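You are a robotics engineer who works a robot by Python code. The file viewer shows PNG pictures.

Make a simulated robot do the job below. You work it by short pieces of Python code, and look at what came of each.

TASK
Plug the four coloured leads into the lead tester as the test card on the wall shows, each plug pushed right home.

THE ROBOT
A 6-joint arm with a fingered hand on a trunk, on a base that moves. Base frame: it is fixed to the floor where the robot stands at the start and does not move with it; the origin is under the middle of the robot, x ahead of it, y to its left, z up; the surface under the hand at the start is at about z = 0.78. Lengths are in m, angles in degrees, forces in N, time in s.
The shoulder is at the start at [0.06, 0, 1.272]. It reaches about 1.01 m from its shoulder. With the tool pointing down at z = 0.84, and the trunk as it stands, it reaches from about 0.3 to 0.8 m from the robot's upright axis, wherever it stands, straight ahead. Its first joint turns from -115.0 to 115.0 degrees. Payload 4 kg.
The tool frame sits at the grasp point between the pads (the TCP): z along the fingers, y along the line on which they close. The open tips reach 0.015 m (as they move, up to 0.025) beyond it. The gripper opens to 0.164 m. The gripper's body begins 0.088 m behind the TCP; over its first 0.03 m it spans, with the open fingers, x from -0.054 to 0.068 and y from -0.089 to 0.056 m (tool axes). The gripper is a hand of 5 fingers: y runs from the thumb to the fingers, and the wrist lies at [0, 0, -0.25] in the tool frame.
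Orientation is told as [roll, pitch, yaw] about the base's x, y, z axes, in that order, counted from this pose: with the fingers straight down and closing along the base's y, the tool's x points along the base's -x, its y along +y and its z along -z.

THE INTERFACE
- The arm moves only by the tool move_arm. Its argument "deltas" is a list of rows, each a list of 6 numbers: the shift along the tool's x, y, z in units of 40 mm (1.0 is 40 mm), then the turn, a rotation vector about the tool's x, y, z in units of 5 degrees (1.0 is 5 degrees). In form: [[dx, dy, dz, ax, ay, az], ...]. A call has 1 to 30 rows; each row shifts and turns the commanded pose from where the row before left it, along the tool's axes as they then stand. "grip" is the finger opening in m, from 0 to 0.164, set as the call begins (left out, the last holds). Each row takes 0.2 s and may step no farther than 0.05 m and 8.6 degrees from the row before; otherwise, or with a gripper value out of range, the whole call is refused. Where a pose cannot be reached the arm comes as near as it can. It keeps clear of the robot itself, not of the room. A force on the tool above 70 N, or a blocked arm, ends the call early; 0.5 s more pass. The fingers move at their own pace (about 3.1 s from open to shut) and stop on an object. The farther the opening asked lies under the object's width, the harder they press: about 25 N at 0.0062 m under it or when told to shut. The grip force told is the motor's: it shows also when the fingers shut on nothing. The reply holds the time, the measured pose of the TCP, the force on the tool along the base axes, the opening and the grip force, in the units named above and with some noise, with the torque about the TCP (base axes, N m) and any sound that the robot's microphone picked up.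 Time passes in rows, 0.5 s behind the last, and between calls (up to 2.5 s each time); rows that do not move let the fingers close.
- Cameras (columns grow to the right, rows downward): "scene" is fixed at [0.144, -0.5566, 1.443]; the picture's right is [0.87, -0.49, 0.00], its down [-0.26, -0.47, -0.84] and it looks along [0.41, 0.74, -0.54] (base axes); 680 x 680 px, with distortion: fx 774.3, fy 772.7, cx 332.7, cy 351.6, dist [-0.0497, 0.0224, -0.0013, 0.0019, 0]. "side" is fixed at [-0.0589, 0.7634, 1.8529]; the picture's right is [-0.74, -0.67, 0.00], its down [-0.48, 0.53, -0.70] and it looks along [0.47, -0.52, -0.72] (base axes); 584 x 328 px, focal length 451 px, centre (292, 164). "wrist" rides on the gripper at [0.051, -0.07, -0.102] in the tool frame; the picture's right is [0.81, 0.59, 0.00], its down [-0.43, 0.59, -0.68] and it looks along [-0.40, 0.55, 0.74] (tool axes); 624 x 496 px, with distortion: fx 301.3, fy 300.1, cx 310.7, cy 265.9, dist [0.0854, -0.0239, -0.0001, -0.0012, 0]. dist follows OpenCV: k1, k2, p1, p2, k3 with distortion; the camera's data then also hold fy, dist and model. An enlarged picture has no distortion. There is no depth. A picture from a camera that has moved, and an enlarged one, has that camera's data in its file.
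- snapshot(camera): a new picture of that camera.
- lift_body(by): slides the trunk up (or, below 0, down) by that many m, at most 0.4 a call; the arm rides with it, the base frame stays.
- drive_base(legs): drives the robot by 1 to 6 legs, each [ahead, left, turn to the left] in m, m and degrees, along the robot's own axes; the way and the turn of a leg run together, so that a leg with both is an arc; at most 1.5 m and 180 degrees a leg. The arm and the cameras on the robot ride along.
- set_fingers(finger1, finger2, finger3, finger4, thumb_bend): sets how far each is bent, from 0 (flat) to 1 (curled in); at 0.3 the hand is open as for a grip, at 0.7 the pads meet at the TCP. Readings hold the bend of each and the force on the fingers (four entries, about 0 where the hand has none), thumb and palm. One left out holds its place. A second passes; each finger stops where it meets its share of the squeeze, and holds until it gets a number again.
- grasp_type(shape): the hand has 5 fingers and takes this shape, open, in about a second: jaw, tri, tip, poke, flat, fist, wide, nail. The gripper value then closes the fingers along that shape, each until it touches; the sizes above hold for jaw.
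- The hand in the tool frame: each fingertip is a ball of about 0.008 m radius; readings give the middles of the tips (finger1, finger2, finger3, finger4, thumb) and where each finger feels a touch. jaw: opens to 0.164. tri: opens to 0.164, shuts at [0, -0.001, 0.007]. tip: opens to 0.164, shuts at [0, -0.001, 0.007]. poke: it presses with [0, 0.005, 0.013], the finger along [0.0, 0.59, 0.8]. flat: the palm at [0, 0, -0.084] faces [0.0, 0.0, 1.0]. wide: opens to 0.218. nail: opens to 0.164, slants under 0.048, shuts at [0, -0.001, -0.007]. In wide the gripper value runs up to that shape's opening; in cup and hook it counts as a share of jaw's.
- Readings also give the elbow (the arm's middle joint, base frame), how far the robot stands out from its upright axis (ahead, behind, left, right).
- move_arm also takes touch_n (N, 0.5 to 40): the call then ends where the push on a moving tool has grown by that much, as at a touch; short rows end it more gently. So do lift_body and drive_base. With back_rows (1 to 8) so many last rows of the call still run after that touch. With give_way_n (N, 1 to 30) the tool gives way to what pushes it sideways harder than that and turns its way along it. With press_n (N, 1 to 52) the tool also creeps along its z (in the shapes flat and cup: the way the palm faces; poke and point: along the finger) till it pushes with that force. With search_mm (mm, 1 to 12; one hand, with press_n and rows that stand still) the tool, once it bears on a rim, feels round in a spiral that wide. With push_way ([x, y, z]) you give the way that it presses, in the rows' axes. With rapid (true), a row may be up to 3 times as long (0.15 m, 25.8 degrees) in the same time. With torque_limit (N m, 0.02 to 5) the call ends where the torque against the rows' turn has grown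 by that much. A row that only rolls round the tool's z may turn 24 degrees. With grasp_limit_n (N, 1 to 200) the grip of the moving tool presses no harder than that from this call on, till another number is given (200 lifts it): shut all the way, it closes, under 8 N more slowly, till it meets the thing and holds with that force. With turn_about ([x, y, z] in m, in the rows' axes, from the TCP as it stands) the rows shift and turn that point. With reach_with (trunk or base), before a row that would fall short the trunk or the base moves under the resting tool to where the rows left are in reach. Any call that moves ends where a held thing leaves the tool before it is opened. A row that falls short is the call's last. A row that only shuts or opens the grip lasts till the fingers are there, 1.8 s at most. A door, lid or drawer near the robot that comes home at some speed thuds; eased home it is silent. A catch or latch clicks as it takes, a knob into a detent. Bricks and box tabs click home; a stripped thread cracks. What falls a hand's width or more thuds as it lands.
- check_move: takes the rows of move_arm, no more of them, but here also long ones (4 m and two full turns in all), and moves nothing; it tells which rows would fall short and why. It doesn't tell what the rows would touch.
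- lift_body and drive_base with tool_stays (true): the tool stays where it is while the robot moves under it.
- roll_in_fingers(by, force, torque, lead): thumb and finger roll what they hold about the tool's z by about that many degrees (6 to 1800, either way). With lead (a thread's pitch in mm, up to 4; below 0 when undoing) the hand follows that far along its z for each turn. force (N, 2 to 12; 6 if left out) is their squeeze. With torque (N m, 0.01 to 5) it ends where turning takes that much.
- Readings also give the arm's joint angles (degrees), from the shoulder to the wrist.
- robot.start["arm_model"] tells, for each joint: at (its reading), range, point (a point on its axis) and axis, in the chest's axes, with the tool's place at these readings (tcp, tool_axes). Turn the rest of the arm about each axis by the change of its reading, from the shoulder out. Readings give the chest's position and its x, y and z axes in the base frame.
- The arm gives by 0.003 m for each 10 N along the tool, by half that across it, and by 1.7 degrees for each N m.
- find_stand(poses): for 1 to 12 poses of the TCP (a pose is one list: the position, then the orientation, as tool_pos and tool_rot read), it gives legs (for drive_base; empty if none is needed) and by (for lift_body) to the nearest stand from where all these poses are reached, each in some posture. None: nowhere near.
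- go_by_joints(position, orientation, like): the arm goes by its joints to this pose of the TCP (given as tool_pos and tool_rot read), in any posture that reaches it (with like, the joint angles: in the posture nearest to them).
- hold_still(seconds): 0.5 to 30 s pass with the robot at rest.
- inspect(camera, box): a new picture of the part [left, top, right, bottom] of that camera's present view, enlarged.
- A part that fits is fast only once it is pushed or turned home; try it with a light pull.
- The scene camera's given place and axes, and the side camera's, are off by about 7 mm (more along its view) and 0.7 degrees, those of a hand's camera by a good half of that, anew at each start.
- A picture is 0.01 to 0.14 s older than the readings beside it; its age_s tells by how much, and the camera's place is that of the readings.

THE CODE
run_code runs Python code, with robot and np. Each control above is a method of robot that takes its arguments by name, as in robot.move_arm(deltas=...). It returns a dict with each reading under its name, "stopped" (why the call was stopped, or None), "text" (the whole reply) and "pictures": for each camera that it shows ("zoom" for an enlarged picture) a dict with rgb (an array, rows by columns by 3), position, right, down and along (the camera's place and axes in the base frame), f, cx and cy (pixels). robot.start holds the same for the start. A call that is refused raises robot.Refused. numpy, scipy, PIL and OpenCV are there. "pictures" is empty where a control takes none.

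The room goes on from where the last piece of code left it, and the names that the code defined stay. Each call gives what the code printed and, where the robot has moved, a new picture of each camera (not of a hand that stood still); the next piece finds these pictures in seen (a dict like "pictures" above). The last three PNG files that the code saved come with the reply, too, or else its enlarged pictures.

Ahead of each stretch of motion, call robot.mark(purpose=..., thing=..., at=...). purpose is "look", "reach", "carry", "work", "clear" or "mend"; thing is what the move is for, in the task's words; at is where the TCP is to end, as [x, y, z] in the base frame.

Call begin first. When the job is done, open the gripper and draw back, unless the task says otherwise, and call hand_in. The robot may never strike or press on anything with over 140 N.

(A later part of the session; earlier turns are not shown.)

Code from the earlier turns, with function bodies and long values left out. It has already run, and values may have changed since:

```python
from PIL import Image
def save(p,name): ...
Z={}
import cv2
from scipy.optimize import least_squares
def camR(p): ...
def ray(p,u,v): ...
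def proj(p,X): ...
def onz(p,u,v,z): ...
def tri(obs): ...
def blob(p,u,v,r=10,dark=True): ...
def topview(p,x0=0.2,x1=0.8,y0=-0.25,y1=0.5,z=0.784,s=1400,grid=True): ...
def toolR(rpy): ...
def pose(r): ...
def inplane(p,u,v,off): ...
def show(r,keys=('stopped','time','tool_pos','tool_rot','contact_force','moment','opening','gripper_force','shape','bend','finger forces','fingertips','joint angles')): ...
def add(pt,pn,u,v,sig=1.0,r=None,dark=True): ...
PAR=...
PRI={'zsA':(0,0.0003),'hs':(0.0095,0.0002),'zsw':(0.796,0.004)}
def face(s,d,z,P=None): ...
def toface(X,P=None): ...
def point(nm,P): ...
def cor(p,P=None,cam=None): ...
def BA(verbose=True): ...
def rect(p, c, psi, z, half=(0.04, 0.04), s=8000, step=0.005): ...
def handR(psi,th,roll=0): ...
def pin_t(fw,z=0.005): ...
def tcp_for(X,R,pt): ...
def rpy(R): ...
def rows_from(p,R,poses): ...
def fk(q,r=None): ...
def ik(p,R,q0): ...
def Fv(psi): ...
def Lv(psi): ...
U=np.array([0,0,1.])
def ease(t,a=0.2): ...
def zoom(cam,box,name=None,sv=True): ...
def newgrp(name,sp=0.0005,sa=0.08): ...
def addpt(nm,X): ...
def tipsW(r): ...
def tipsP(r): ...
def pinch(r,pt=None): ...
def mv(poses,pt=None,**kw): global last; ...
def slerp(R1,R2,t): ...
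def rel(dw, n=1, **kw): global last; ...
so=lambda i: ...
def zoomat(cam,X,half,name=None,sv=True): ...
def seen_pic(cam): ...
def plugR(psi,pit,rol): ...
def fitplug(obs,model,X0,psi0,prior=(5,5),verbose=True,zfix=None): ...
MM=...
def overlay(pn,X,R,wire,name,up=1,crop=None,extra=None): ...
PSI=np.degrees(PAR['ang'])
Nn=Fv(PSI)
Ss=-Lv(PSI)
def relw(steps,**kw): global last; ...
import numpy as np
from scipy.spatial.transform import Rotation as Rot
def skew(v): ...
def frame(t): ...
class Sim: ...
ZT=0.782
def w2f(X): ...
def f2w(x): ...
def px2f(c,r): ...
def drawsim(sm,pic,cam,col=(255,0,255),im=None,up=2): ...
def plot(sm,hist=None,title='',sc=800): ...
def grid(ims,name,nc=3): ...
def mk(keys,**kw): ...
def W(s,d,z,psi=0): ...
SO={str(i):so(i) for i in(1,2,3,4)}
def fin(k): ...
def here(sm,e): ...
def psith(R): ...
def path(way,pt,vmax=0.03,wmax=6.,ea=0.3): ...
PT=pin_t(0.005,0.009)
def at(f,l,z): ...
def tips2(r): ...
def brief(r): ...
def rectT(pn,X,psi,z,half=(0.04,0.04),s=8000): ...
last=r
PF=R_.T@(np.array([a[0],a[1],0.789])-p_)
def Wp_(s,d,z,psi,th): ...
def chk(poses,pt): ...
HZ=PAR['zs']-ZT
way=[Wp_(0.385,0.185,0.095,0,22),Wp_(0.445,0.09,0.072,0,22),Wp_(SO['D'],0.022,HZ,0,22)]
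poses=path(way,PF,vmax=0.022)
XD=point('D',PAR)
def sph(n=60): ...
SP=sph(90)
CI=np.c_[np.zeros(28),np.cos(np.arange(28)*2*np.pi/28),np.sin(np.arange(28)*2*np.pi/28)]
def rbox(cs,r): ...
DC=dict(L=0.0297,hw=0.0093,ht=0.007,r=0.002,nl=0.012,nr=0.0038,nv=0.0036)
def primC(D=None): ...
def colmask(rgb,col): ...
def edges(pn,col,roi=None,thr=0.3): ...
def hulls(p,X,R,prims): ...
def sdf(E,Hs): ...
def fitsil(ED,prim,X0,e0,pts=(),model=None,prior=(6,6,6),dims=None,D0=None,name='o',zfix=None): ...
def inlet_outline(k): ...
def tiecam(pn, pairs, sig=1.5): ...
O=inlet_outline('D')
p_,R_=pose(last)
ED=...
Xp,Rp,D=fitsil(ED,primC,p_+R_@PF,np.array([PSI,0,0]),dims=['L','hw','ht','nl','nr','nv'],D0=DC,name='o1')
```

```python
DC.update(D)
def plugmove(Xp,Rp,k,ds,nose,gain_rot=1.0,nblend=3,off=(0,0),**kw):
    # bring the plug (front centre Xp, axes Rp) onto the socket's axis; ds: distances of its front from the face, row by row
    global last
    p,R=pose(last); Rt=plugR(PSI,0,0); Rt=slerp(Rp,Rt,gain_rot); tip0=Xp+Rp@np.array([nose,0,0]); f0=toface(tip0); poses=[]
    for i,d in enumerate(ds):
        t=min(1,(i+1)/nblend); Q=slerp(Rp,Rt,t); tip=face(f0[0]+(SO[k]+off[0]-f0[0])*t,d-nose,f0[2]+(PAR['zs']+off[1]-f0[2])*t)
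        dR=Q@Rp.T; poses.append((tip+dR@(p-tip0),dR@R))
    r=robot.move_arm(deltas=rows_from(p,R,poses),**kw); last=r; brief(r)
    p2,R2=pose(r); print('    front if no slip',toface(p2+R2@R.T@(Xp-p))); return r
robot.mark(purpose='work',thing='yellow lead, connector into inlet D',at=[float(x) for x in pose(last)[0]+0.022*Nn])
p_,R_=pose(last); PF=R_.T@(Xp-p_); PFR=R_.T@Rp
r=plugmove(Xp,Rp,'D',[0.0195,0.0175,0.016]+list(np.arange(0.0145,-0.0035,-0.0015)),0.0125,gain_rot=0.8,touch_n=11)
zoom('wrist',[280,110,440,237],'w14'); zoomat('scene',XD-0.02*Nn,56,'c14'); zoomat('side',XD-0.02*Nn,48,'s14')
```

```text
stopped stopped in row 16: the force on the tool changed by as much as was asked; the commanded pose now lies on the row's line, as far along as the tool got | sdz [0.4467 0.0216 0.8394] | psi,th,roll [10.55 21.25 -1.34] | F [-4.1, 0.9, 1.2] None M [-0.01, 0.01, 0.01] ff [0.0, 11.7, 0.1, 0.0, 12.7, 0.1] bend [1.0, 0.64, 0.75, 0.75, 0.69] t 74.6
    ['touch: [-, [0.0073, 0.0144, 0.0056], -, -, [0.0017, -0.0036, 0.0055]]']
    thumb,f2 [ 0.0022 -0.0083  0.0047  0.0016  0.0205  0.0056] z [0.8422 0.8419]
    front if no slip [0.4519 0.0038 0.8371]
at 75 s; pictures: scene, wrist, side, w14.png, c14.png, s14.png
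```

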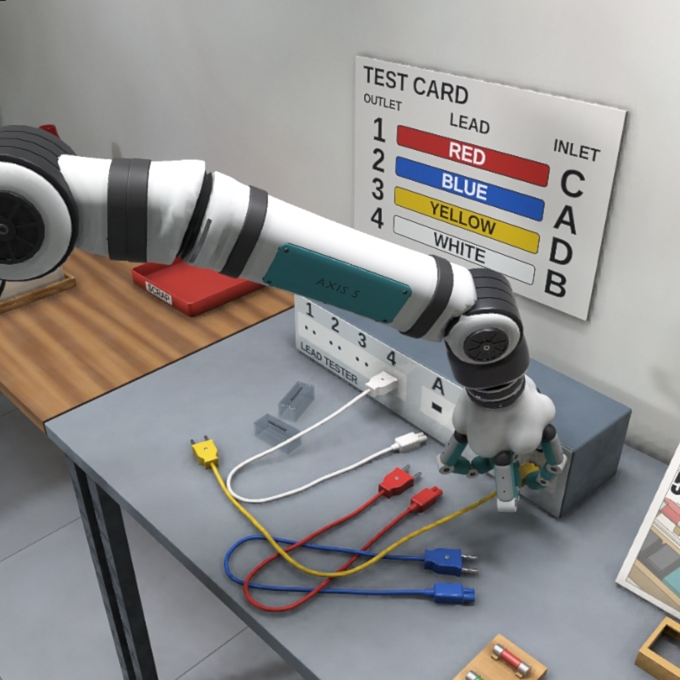

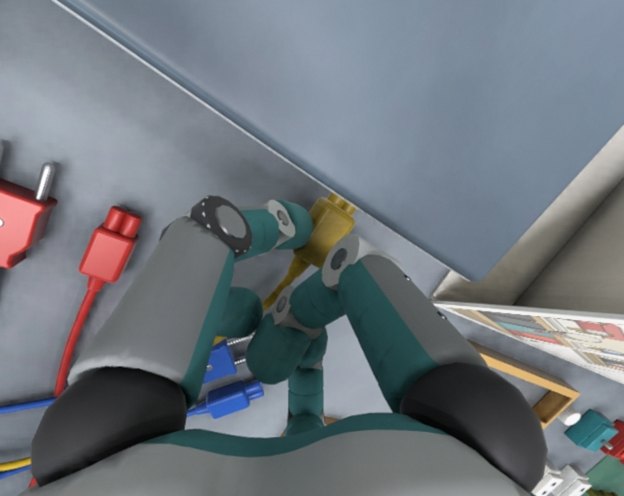

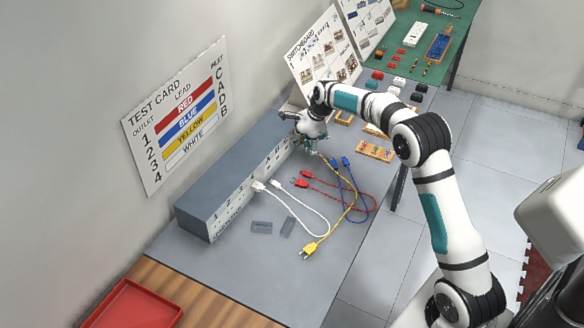

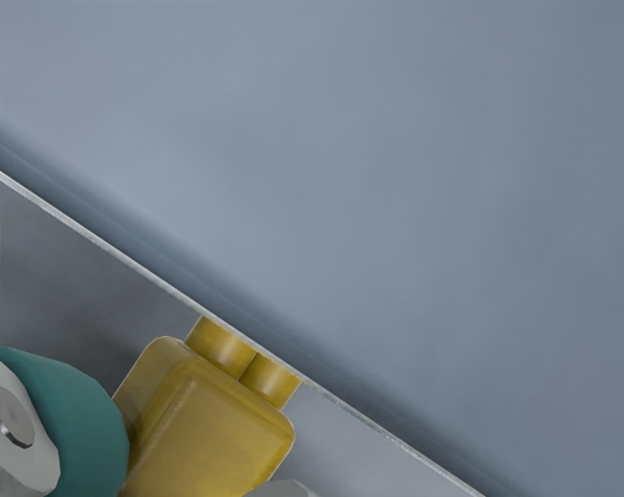

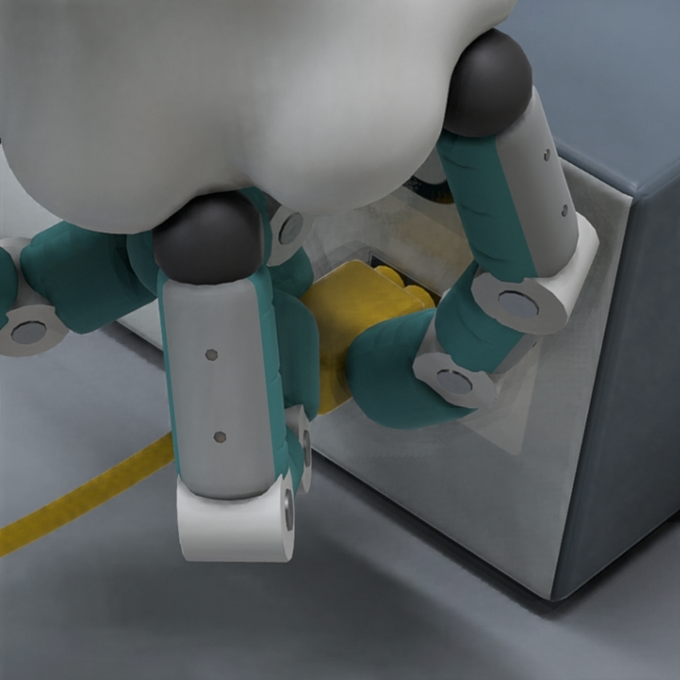

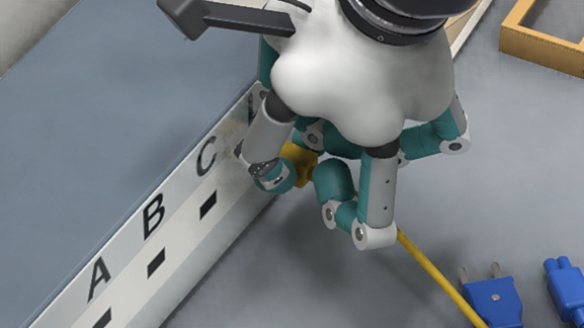

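```python
r=relw([0.002*Nn]*2+[0.0015*Nn]*7,touch_n=18)
p2,R2=pose(last); print('front if no slip',toface(p2+R2@PF))
zoom('wrist',[260,150,420,277],'w14'); zoomat('scene',XD-0.02*Nn,56,'c14')
```

```text
stopped None | sdz [0.4471 0.012  0.84  ] | psi,th,roll [10.52 20.94 -1.33] | F [-16.2, -0.1, 0.2] None M [-0.06, -0.03, -0.01] ff [1.4, 12.5, 0.1, 0.0, 15.1, 0.1] bend [1.0, 0.66, 0.75, 0.75, 0.69] t 76.7
    ['touch: [[0.0325, -0.0094, -0.0313], [0.0006, 0.016, 0.0043], -, -, [0.0016, -0.0042, 0.0048]]']
    thumb,f2 [ 0.0022 -0.0083  0.0047 -0.0041  0.0206  0.0037] z [0.8428 0.8422]
front if no slip [ 0.4523 -0.0058  0.8376]
at 77 s; pictures: scene, wrist, side, w14.png, c14.png
```

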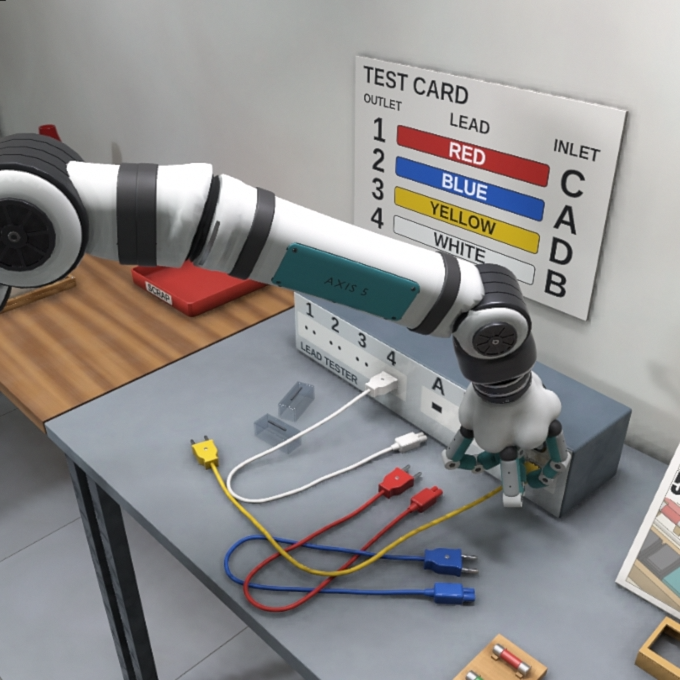

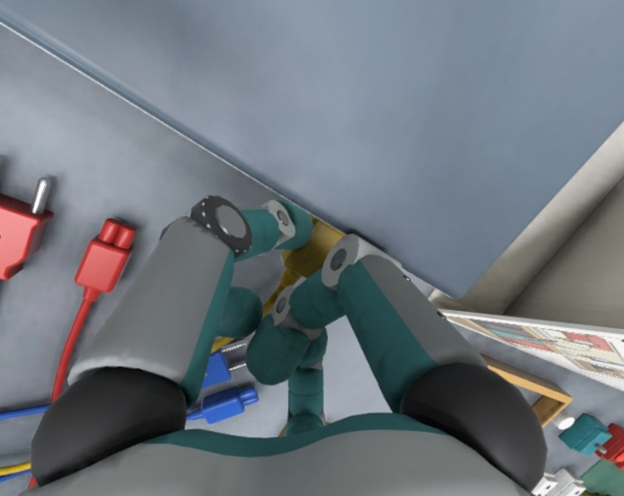

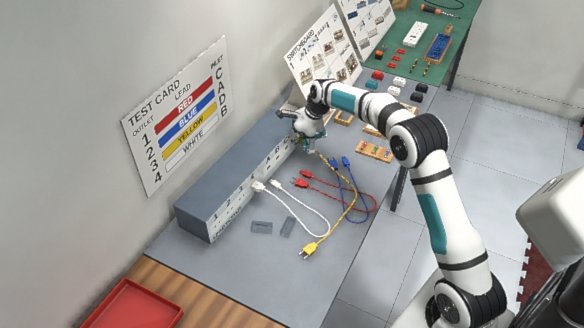

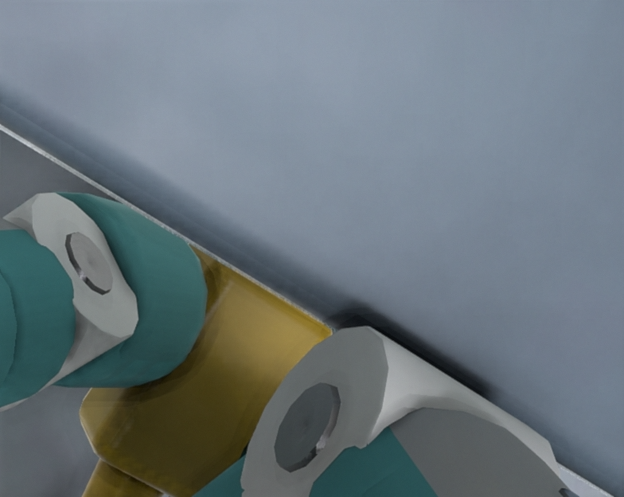

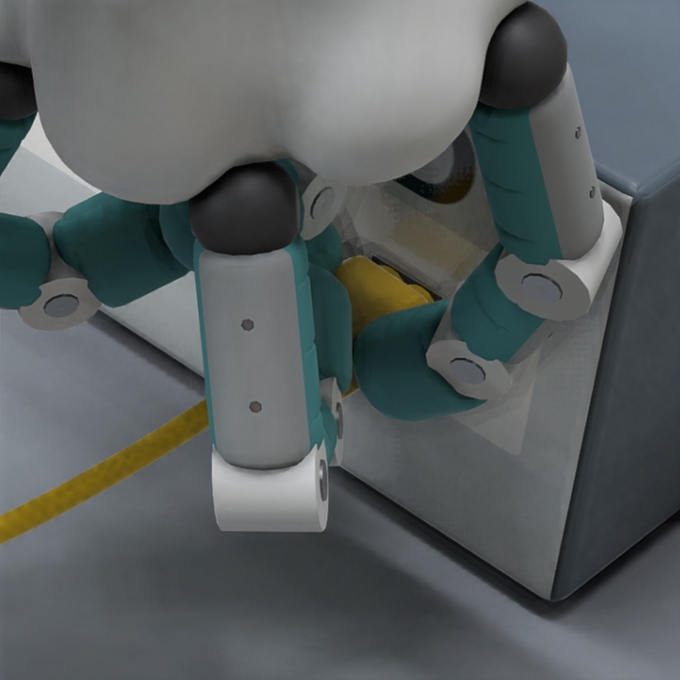

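```python
ED={'w14':edges('w14','Y',roi=(60,380,220,497)),'c14':edges('c14','Y',roi=(335,245,450,305))}
Xq,Rq,_=fitsil(ED,primC,face(SO['D'],0.002,PAR['zs']),np.array([PSI,0,0]),prior=(1,1,1),name='o1')
im=cv2.resize(np.asarray(Z['c14']['rgb']).astype(np.uint8)[220:420,300:500],None,fx=4,fy=4,interpolation=cv2.INTER_CUBIC)
for h in hulls(cor(Z['c14']),face(SO['D'],0,PAR['zs']),plugR(PSI,0,0),primC()[:1]): cv2.polylines(im,[np.round(((h-[300,220]+0.5)*4-0.5)*16).astype(np.int32)],True,(255,0,255),1,cv2.LINE_AA,4)
Image.fromarray(im).save('o2.png')
```

```text
front sdz [0.4532 0.0037 0.8372] psi-PSI,pitch,roll [-2.81 -0.    0.58]  {'w14': (65, 1.37), 'c14': (20, 0.91)}
at 77 s; pictures: o1.png, o2.png
```

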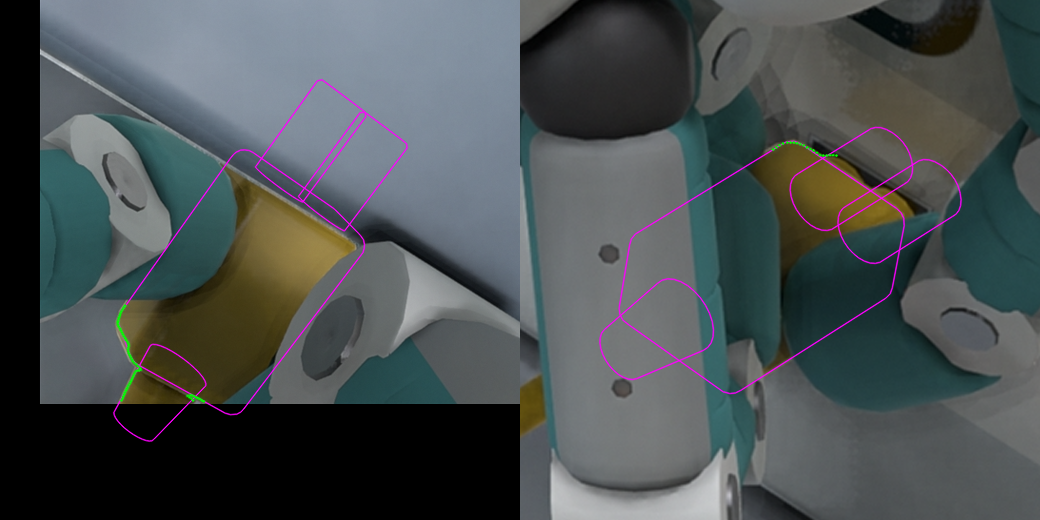

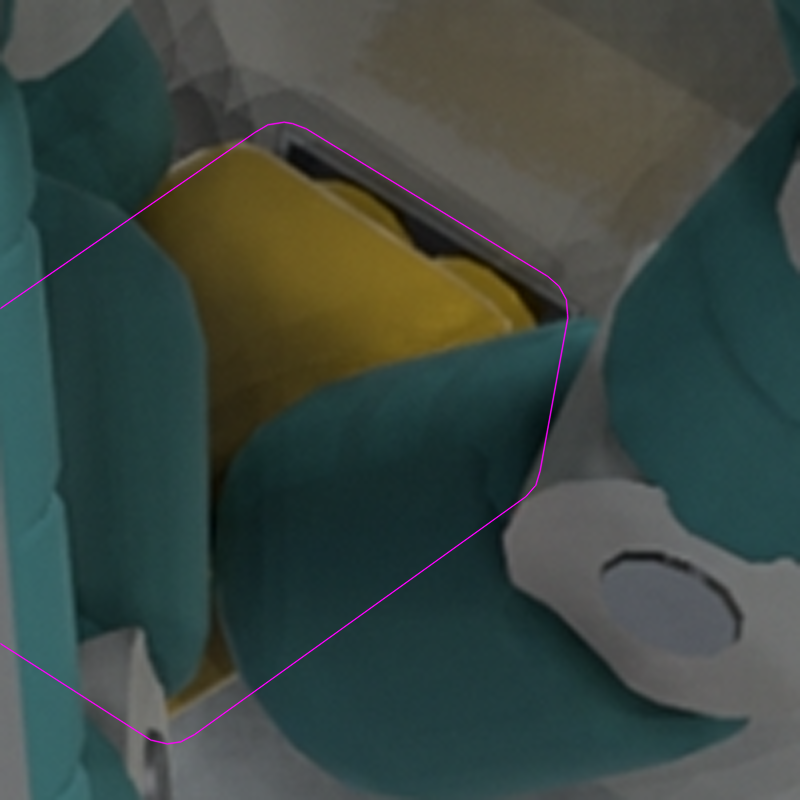

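```python
robot.mark(purpose='work',thing='yellow lead, connector: press home from behind',at=[float(x) for x in pose(last)[0]-0.022*Nn])
r=relw([-0.004*Nn]*2)
r=robot.set_fingers(finger2=0.615,thumb_bend=0.65); last=r; brief(r)
print([toface(T) for T in tipsW(r)[[4,1]]])
zoom('wrist',[260,150,420,277],'w14'); zoomat('scene',XD-0.02*Nn,56,'c14')
```

```text
stopped None | sdz [0.4458 0.0147 0.8398] | psi,th,roll [10.55 21.25 -1.34] | F [-2.1, -0.1, 2.5] None M [0.0, -0.04, -0.04] ff [0.0, 11.6, 0.1, 0.0, 11.9, 0.0] bend [1.0, 0.66, 0.75, 0.75, 0.69] t 77.4
    ['touch: [-, [0.002, 0.0144, 0.0038], -, -, [0.0008, -0.0039, 0.0053]]']
    thumb,f2 [ 0.0022 -0.0083  0.0047 -0.0029  0.0198  0.005 ] z [0.8426 0.8411]
stopped None | sdz [0.448  0.0153 0.8396] | psi,th,roll [10.45 21.25 -1.34] | F [-0.2, 0.4, -0.1] [-0.42, 0.04, 0.27] M [-0.02, -0.02, 0.02] ff [0.1, 0.1, 0.0, 0.1, 0.1, 0.0] bend [1.0, 0.61, 0.75, 0.75, 0.65] t 78.2
    thumb,f2 [ 0.0057 -0.0172  0.0045  0.0056  0.0275  0.0062] z [0.8437 0.8431]
[array([0.4307, 0.0161, 0.8437]), array([0.4754, 0.0161, 0.8431])]
at 78 s; pictures: scene, wrist, side, w14.png, c14.png
```

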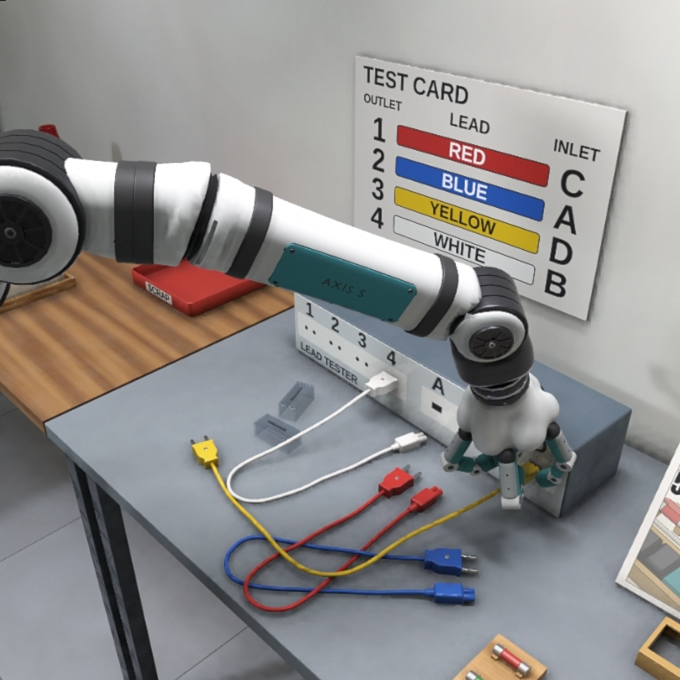

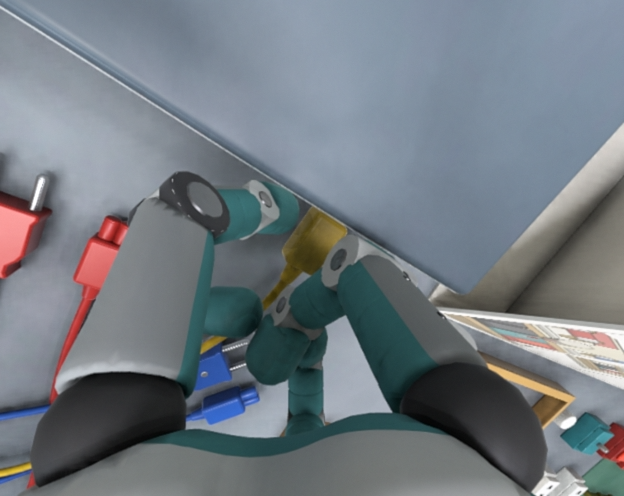

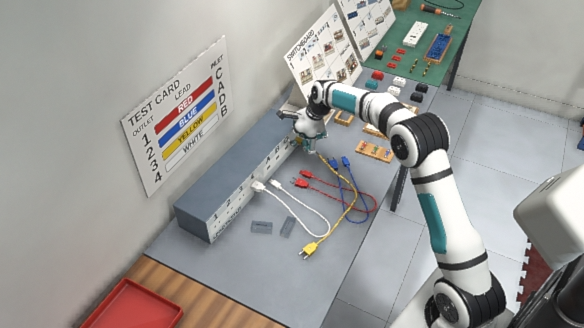

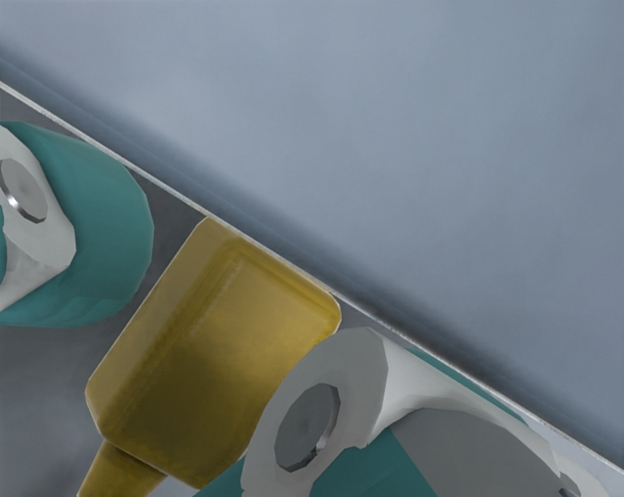

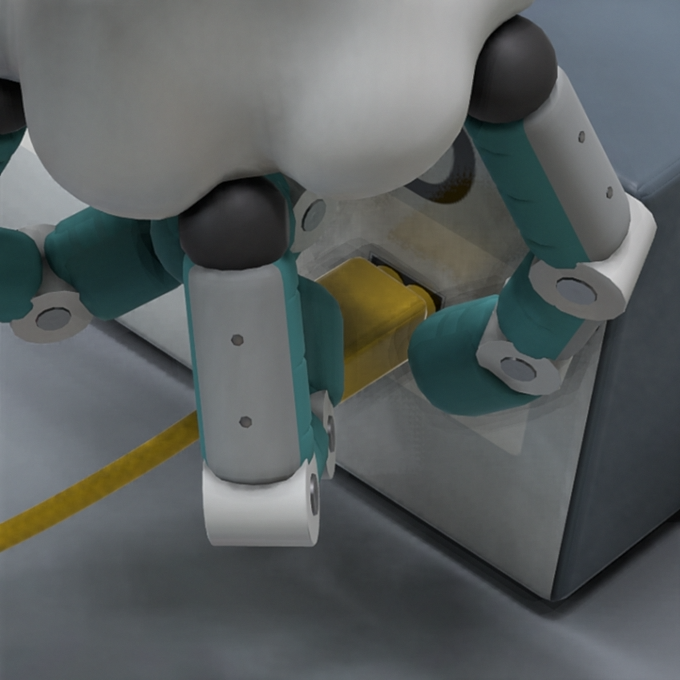

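```python
dW=-0.027*Nn-0.006*U+0.002*Ss
r=relw([dW*w for w in(0.15,0.3,0.35,0.2)])
r=robot.set_fingers(finger2=0.74,thumb_bend=0.74); last=r; brief(r)
print([toface(T) for T in tipsW(r)[[4,1]]])
zoom('wrist',[240,130,420,273],'w14'); zoomat('scene',XD-0.02*Nn,56,'c14')
```

```text
stopped None | sdz [0.4491 0.0407 0.8318] | psi,th,roll [10.45 21.35 -1.37] | F [-0.5, -0.7, 0.2] None M [-0.02, 0.0, -0.01] ff [0.1, 0.1, 0.0, 0.1, 0.1, 0.0] bend [1.0, 0.61, 0.75, 0.75, 0.66] t 79.3
    thumb,f2 [ 0.005  -0.0151  0.0054  0.007   0.0253  0.007 ] z [0.8348 0.835 ]
stopped None | sdz [0.4495 0.0412 0.8317] | psi,th,roll [10.45 21.35 -1.37] | F [0.1, -0.1, -0.3] [-0.11, 1.51, -0.22] M [0.01, 0.01, -0.04] ff [0.0, 3.7, 0.1, 0.0, 1.9, 0.0] bend [1.0, 0.64, 0.75, 0.75, 0.74] t 80.6
    ['touch: [-, [0.0104, 0.0102, 0.008], -, -, [0.0064, 0.0033, 0.003]]']
    thumb,f2 [-0.0008  0.0003 -0.0014  0.0049  0.0163  0.0089] z [0.8393 0.8322]
[array([0.4495, 0.0504, 0.8393]), array([0.4658, 0.0415, 0.8322])]
at 81 s; pictures: scene, wrist, side, w14.png, c14.png
```

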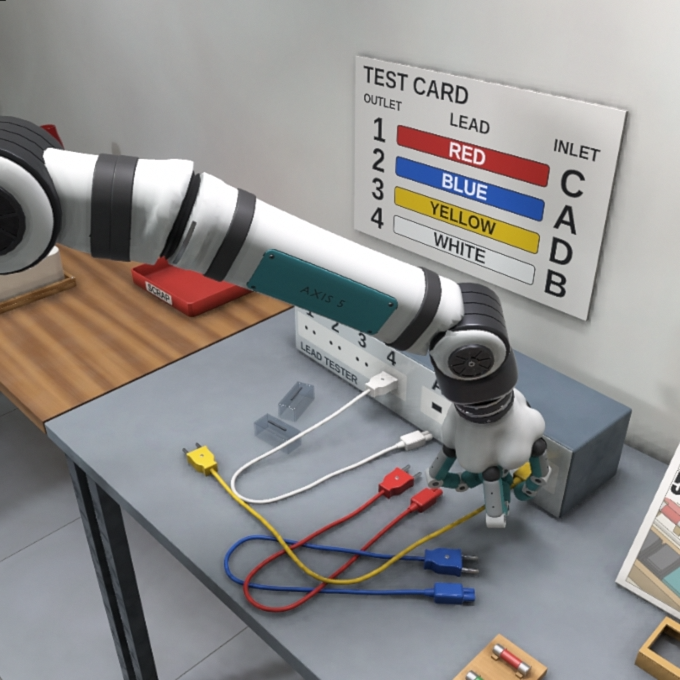

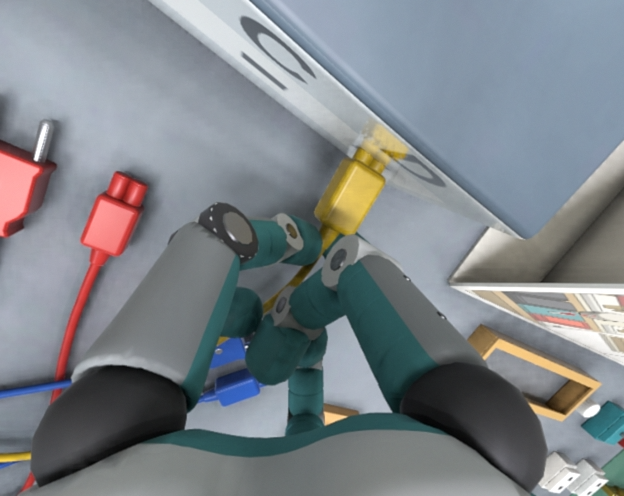

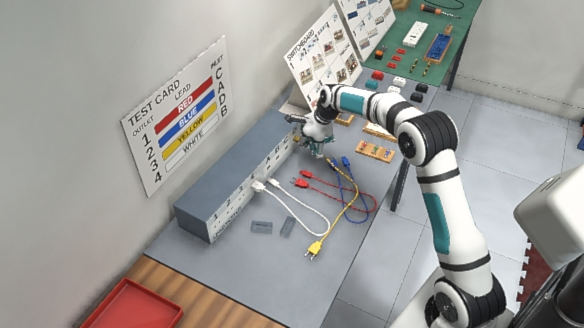

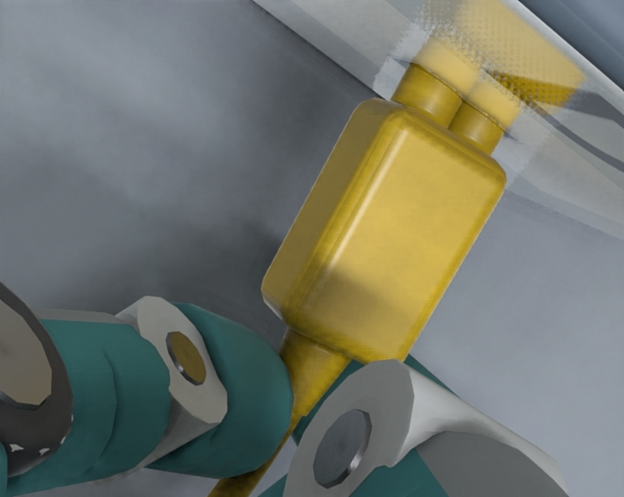

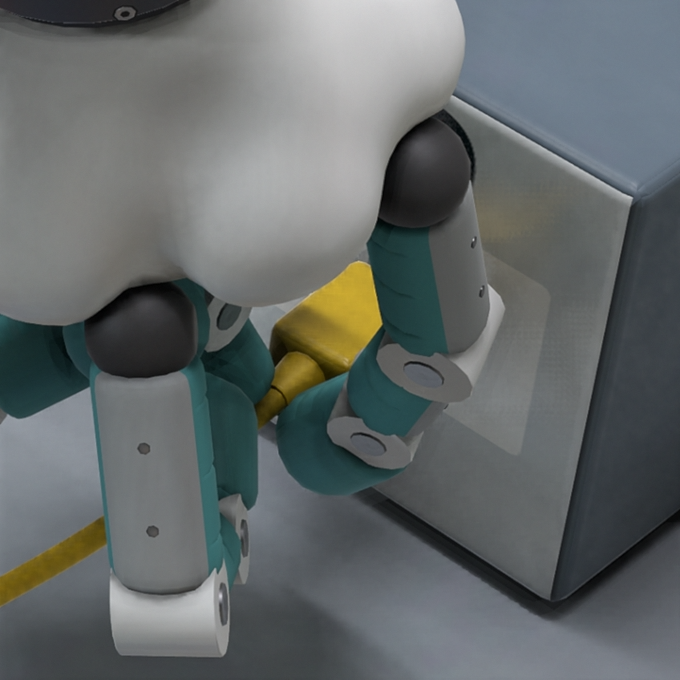

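```python
ED={'w14':edges('w14','Y',roi=(255,98,520,365)),'c14':edges('c14','Y',roi=(262,255,370,345))}
ED['w14']=ED['w14'][~((ED['w14'][:,0]>395)&(ED['w14'][:,1]<165))]
Xq,Rq,_=fitsil(ED,primC,face(SO['D'],0.004,PAR['zs']),np.array([PSI,0,0]),prior=(3,3,3),name='o1')
```

```text
front sdz [0.4539 0.0041 0.8371] psi-PSI,pitch,roll [ 3.91 -1.72 -1.05]  {'w14': (223, 1.18), 'c14': (54, 0.99)}
at 81 s; pictures: o1.png
```

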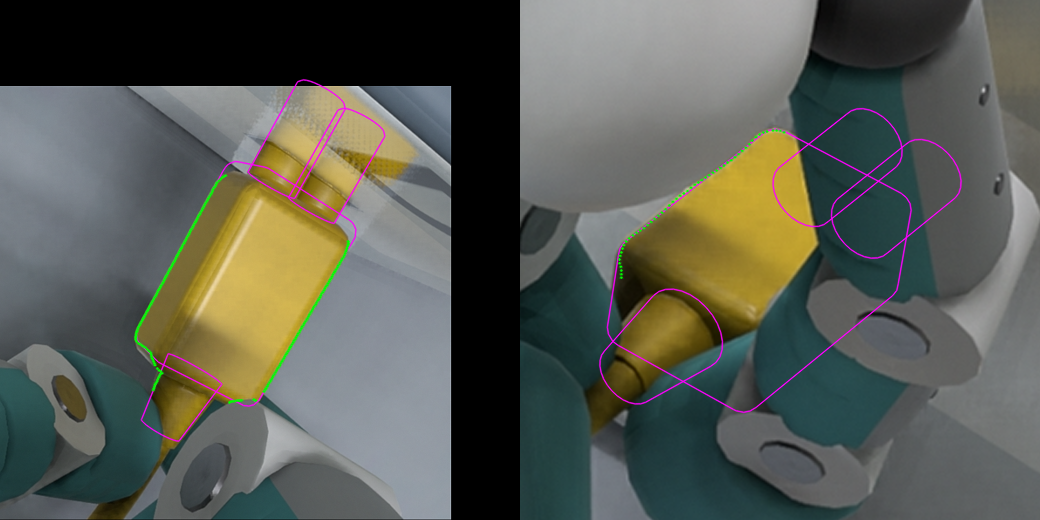

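```python
r=relw([0.002*Nn-0.0005*Ss+0.0005*U]*3+[0.002*Nn]*2+[0.0015*Nn]*10,touch_n=27)
print([toface(T) for T in tipsW(r)[[4,1]]])
zoom('wrist',[240,130,420,273],'w14'); zoomat('scene',XD-0.02*Nn,56,'c14')
```

```text
stopped None | sdz [0.4486 0.0219 0.8342] | psi,th,roll [10.42 21.03 -1.37] | F [-16.6, -0.7, -0.6] None M [-0.03, 0.06, -0.07] ff [0.0, 10.4, 0.1, 0.1, 16.8, 0.0] bend [1.0, 0.65, 0.75, 0.75, 0.78] t 84.2
    ['touch: [-, [0.006, 0.0136, 0.0095], -, -, [0.0041, 0.0012, 0.0029]]', 'heard: snap']
    thumb,f2 [-0.0009  0.0017 -0.0028 -0.002   0.017   0.0078] z [0.8431 0.8332]
[array([0.45  , 0.0316, 0.8431]), array([0.4656, 0.029 , 0.8332])]
at 84 s; pictures: scene, wrist, side, w14.png, c14.png
```

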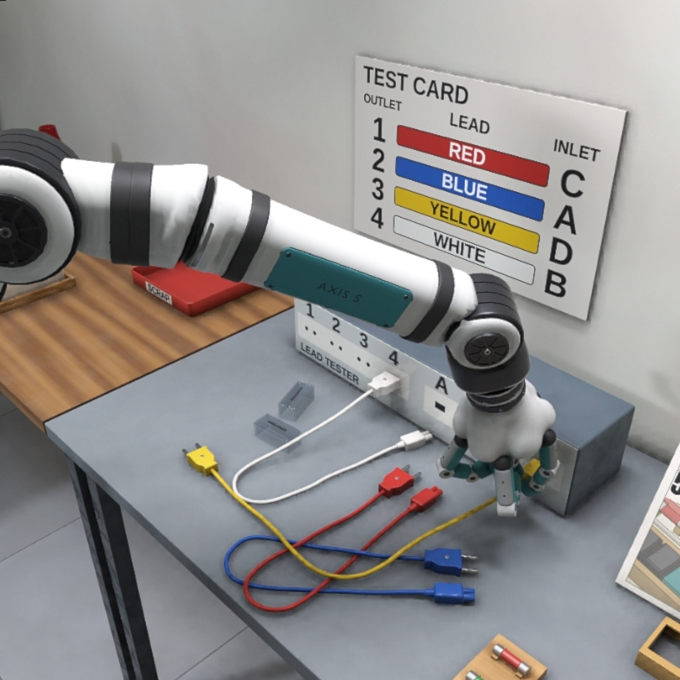

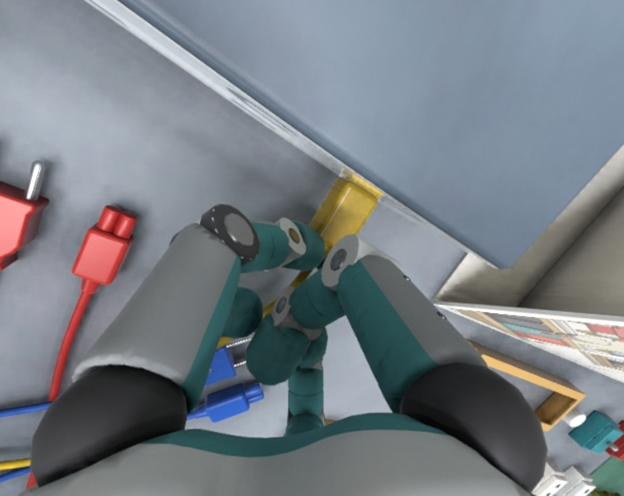

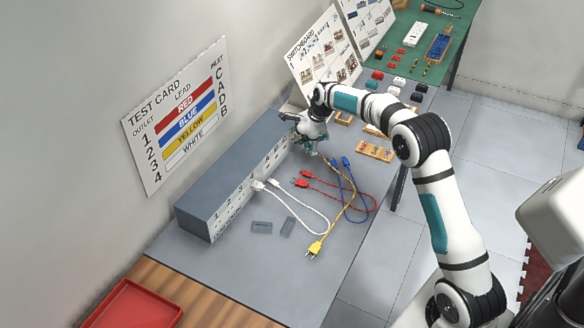

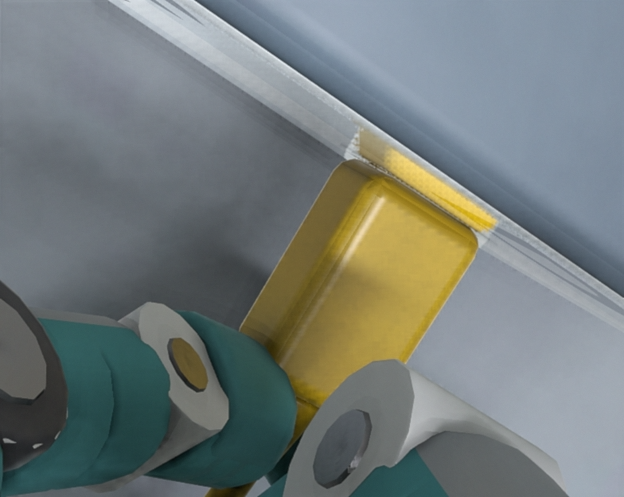

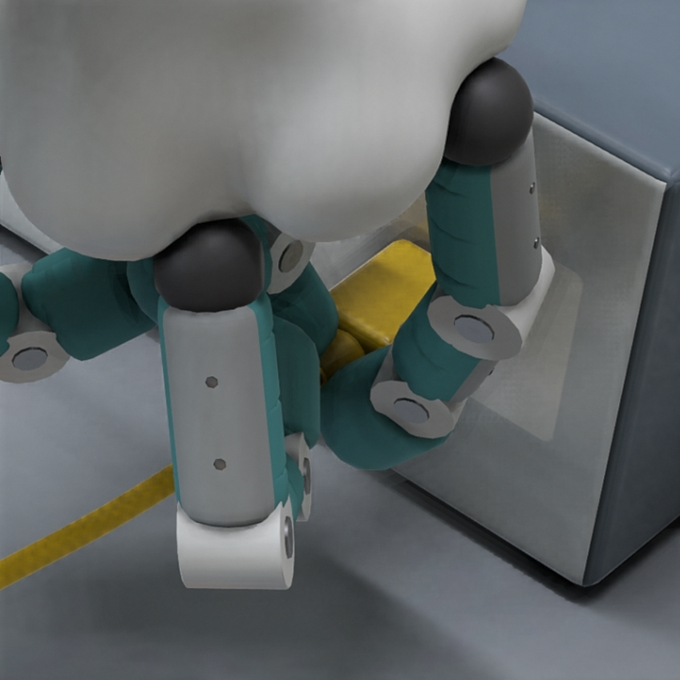

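```python
r=relw([-0.004*Nn]*3+[-0.002*Nn])
robot.mark(purpose='clear',thing='yellow lead, connector',at=[float(x) for x in pose(last)[0]+0.04*U-0.02*Nn])
r=robot.set_fingers(finger2=0.61,thumb_bend=0.61); last=r; brief(r)
zoom('wrist',[260,110,440,253],'w14'); zoomat('side',face(0.1,0.02,0.84),55,'s15'); zoomat('scene',face(0.12,0.0,0.84),70,'c15')
```

```text
stopped None | sdz [0.4494 0.0282 0.835 ] | psi,th,roll [10.47 21.47 -1.61] | F [1.2, 1.6, -0.6] None M [0.01, 0.0, 0.02] ff [0.0, 5.6, 0.1, 0.0, 2.5, 0.0] bend [1.0, 0.63, 0.75, 0.75, 0.79] t 85.3
    ['touch: [-, [0.0101, 0.0103, 0.0096], -, -, [0.0047, 0.0046, 0.0054]]']
    thumb,f2 [-0.0007  0.0017  0.0006  0.0036  0.0171  0.0101] z [0.8407 0.8339]
stopped None | sdz [0.4495 0.0293 0.835 ] | psi,th,roll [10.37 21.47 -1.61] | F [0.1, 0.2, -0.4] [0.39, 0.24, -0.22] M [0.0, -0.01, -0.01] ff [0.1, 0.0, 0.0, 0.1, 0.0, 0.0] bend [1.0, 0.61, 0.75, 0.75, 0.61] t 86.5
    thumb,f2 [ 0.0081 -0.0225  0.0054  0.0082  0.0249  0.0075] z [0.8388 0.8382]
at 87 s; pictures: scene, wrist, side, w14.png, s15.png, c15.png
```

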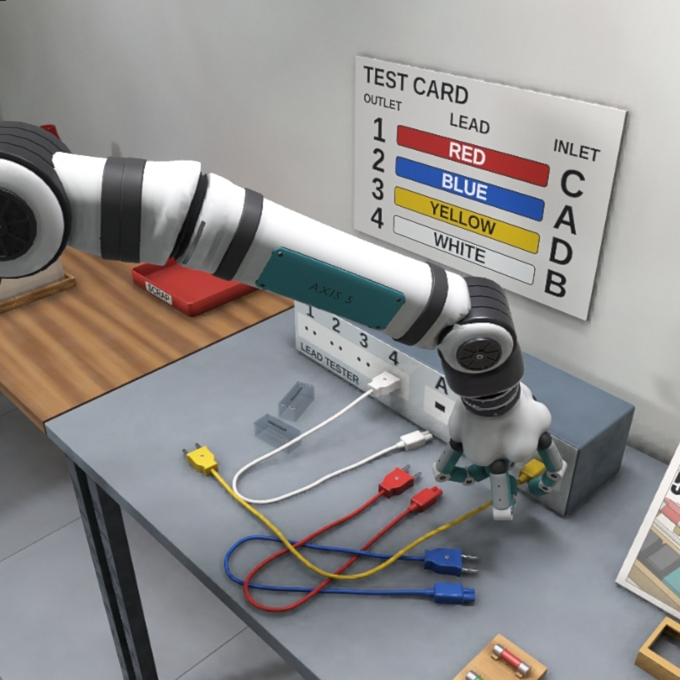

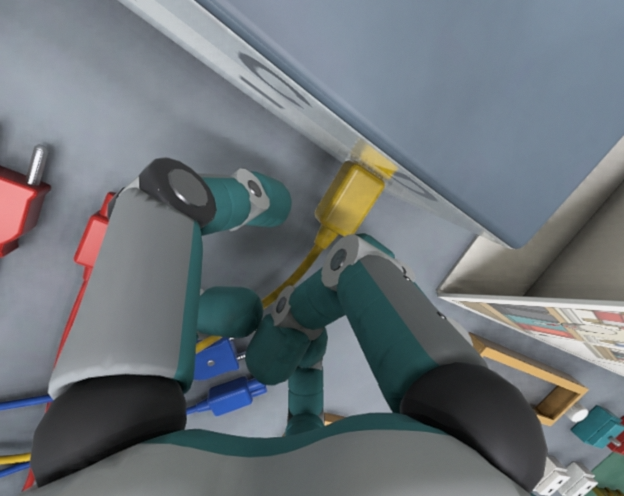

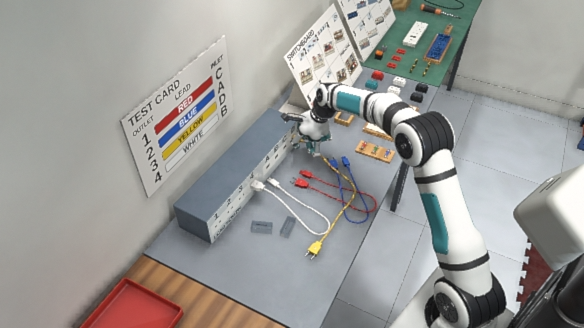

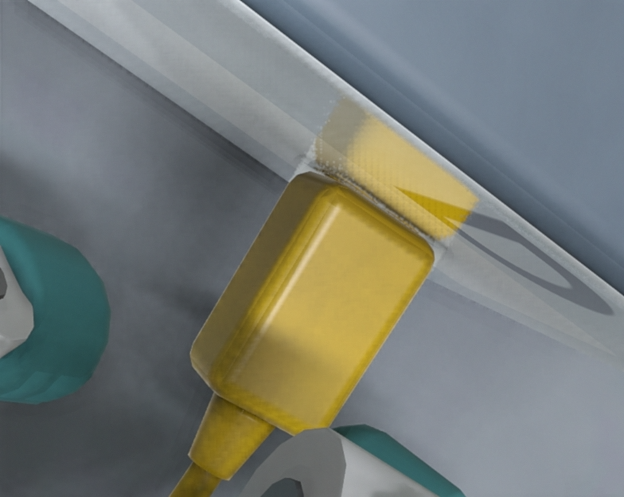

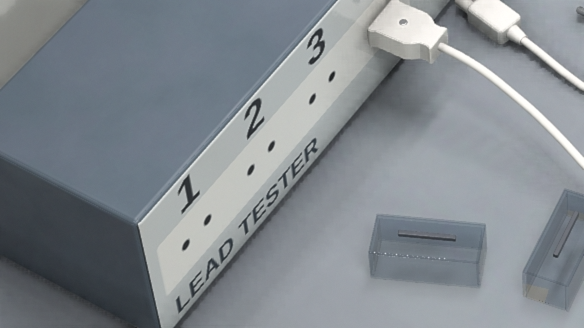

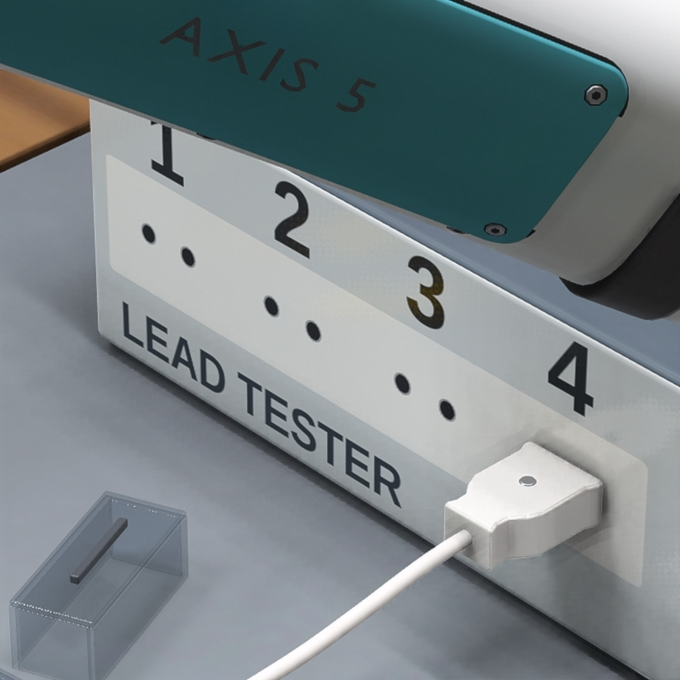

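```python
PAR0=dict(PAR)
def relocate(free,show_=True):
    # free: names of empty sockets/holes; uses fresh enlarged pictures of the fixed cameras
    global PSI,Nn,Ss
    obs=[]
    for cam,half in(('scene',62),('side',50)):
        for sc_ in(0.11,0.37):
            p=zoomat(cam,face(sc_,0,PAR['zs']),half+ (18 if cam=='scene' else 0),'tmp_%s%d'%(cam,sc_*100),sv=False); c=cor(p); g=np.asarray(p['rgb']).astype(float).mean(2)
            for nm in free:
                X=point(nm,PAR); u,v=proj(c,X)[0]; k=c['f']/np.linalg.norm(c['position']-X); size=(0.0042 if nm[0]=='h' else 0.0125)*k
                if not(size*1.5<u<g.shape[1]-size*1.5 and size*1.5<v<g.shape[0]-size*1.5): continue
                rr=int(size+0.008*k); u0,v0=max(0,int(u)-rr),max(0,int(v)-rr); w=g[v0:int(v)+rr,u0:int(u)+rr]; bg=np.percentile(w,70)
                n,lab,st,ce=cv2.connectedComponentsWithStats((w<0.55*bg).astype(np.uint8))
                if nm[0]=='h': pts=X+0.0026*(np.cos(np.arange(16)*np.pi/8)[:,None]*Ss+np.sin(np.arange(16)*np.pi/8)[:,None]*U)
                else: pts=inlet_outline(nm)
                A=cv2.contourArea(proj(c,pts).astype(np.float32))
                cand=[(np.hypot(ce[i,0]+u0-u,ce[i,1]+v0-v),i) for i in range(1,n) if 0.72*A<st[i,4]<1.35*A and st[i,0]>0 and st[i,1]>0 and st[i,0]+st[i,2]<w.shape[1] and st[i,1]+st[i,3]<w.shape[0]]
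                if cand: i=min(cand)[1]; obs.append((nm,c,ce[i,0]+u0,ce[i,1]+v0,k,cam))
    def f(x):
        P=dict(PAR,ox=x[0],oy=x[1],ang=x[2]); return np.r_[np.concatenate([(proj(c,point(nm,P))[0]-(u,v))/k*1000 for nm,c,u,v,k,_ in obs]),(x-x0)*[20,20,5]]
    x0=np.array([PAR['ox'],PAR['oy'],PAR['ang']]); r=least_squares(f,x0,x_scale=1e-3,loss='cauchy',f_scale=0.3)
    if show_: print([(o[0],o[5][:2],round(float(np.hypot(*r.fun[2*i:2*i+2])),2)) for i,o in enumerate(obs)])
    PAR.update(ox=r.x[0],oy=r.x[1],ang=r.x[2]); PSI=np.degrees(PAR['ang']); Nn=Fv(PSI); Ss=-Lv(PSI)
    print('tester: ends moved from start (mm)',[(np.linalg.norm(face(s,0,0)-face(s,0,0,PAR0))*1000).round(1) for s in(0,0.497)],'turn',np.degrees(PAR['ang']-PAR0['ang']).round(2))
relocate(['h0','h1','h2','h3','h4','h5','A','B','C'])
relocate(['h0','h1','h2','h3','h4','h5','A','B','C'])
cM=onz(cor(seen['scene'],cam='scene'),202,456,0.7965); print(cM,toface(cM))
zoomat('scene',cM,56,'c16'); zoomat('side',cM,48,'s16')
```

```text
[('A', 'sc', 0.06), ('h0', 'si', 0.12), ('h1', 'si', 0.05), ('h2', 'si', 0.1), ('h3', 'si', 0.11), ('h4', 'si', 0.07), ('h5', 'si', 0.03), ('A', 'si', 0.19), ('B', 'si', 0.28), ('C', 'si', 0.29)]
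tester: ends moved from start (mm) [np.float64(2.3), np.float64(8.4)] turn 1.13
[('A', 'sc', 0.05), ('h0', 'si', 0.12), ('h1', 'si', 0.03), ('h2', 'si', 0.16), ('h3', 'si', 0.08), ('h4', 'si', 0.02), ('h5', 'si', 0.05), ('A', 'si', 0.22), ('B', 'si', 0.14), ('C', 'si', 0.13)]
tester: ends moved from start (mm) [np.float64(2.3), np.float64(8.4)] turn 1.13
[0.373  0.1941 0.7965] [0.1299 0.2609 0.7965]
at 87 s; pictures: c16.png, s16.png
```

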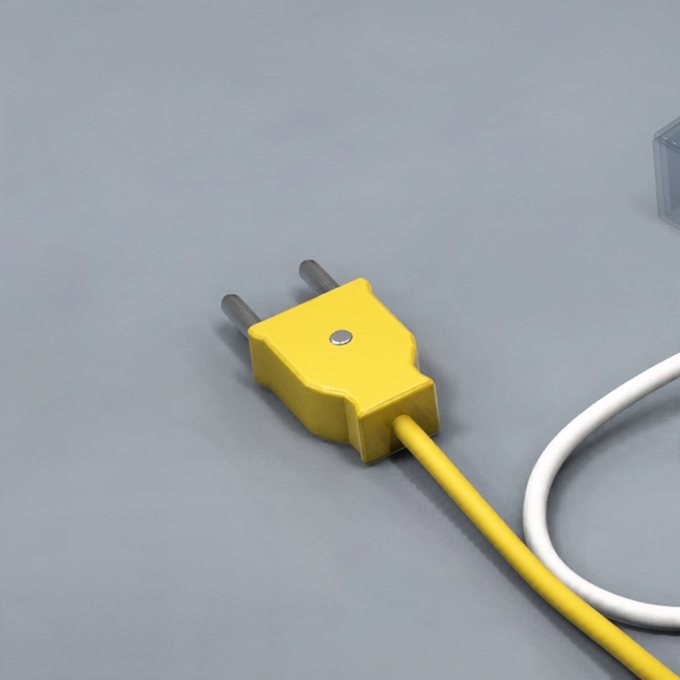

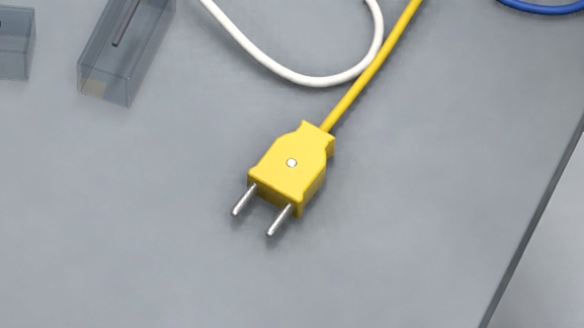

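```python
DM=dict(ht=0.0071,w0=0.0143,w1=0.0132,w2=0.0083,w3=0.009,L=0.0398)
def primM(D=None):
    D=D or DM; r=0.001; h=D['ht']-r
    def piece(l): return rbox([(u,sy*(w-r),sz*h) for u,w in l for sy in(-1,1) for sz in(-1,1)],r)
    return [piece([(-r,D['w0']),(-0.0025,D['w0']),(-0.006,D['w1'])]),piece([(-0.005,D['w1']),(-0.0235,D['w1']),(-0.0318,D['w2'])]),piece([(-0.031,D['w2']),(-0.036,D['w2'])]),piece([(-0.036,D['w2']),(-D['L']+r,D['w3'])])]
SP=sph(40)
ED={'c16':edges('c16','Y',roi=(235,270,445,470)),'s16':edges('s16','Y',roi=(240,115,340,225))}
Xp,Rp,D=fitsil(ED,primM,cM+0.0155*Fv(105)-0.0075*U,np.array([105.,0,0]),pts=[('sw','c16',341,337,.5),('sw','s16',291,162,.5),('pL','c16',232,304),('pR','c16',309,270),('pL','s16',272,231),('pR','s16',236,211)],model=MM,prior=(20,10,10),dims=['ht','w0','w1','w3','L'],D0=DM,name='o1')
print(Xp,Rot.from_matrix(Rp).as_euler('ZYX',degrees=True))
for th in (16,22):
  for ps in(104,):
    R=handR(ps,th); print(th,ik(tcp_for(Xp+Rp@np.array([-0.034,0,0]),R,PT),R,[0,10,0,120,40,40,0]).round(0))
```

```text
front sdz [0.1139 0.2598 0.7893] psi-PSI,pitch,roll [85.94  0.37  0.25] {'ht': np.float64(0.007323128222119701), 'w0': np.float64(0.01426029209926276), 'w1': np.float64(0.013060683603518121), 'w2': 0.0083, 'w3': np.float64(0.009036032392451708), 'L': np.float64(0.03942869218974103)} {'c16': (250, 0.55), 's16': (47, 1.0)}
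[0.3707 0.21   0.7893] [98.1348 -0.3725  0.246 ]
16 [  7.  12.   0. 124.  19.  52. -16.]
22 [ 10.  14.  -0. 123.  24.  55. -23.]
at 87 s; pictures: o1.png
```

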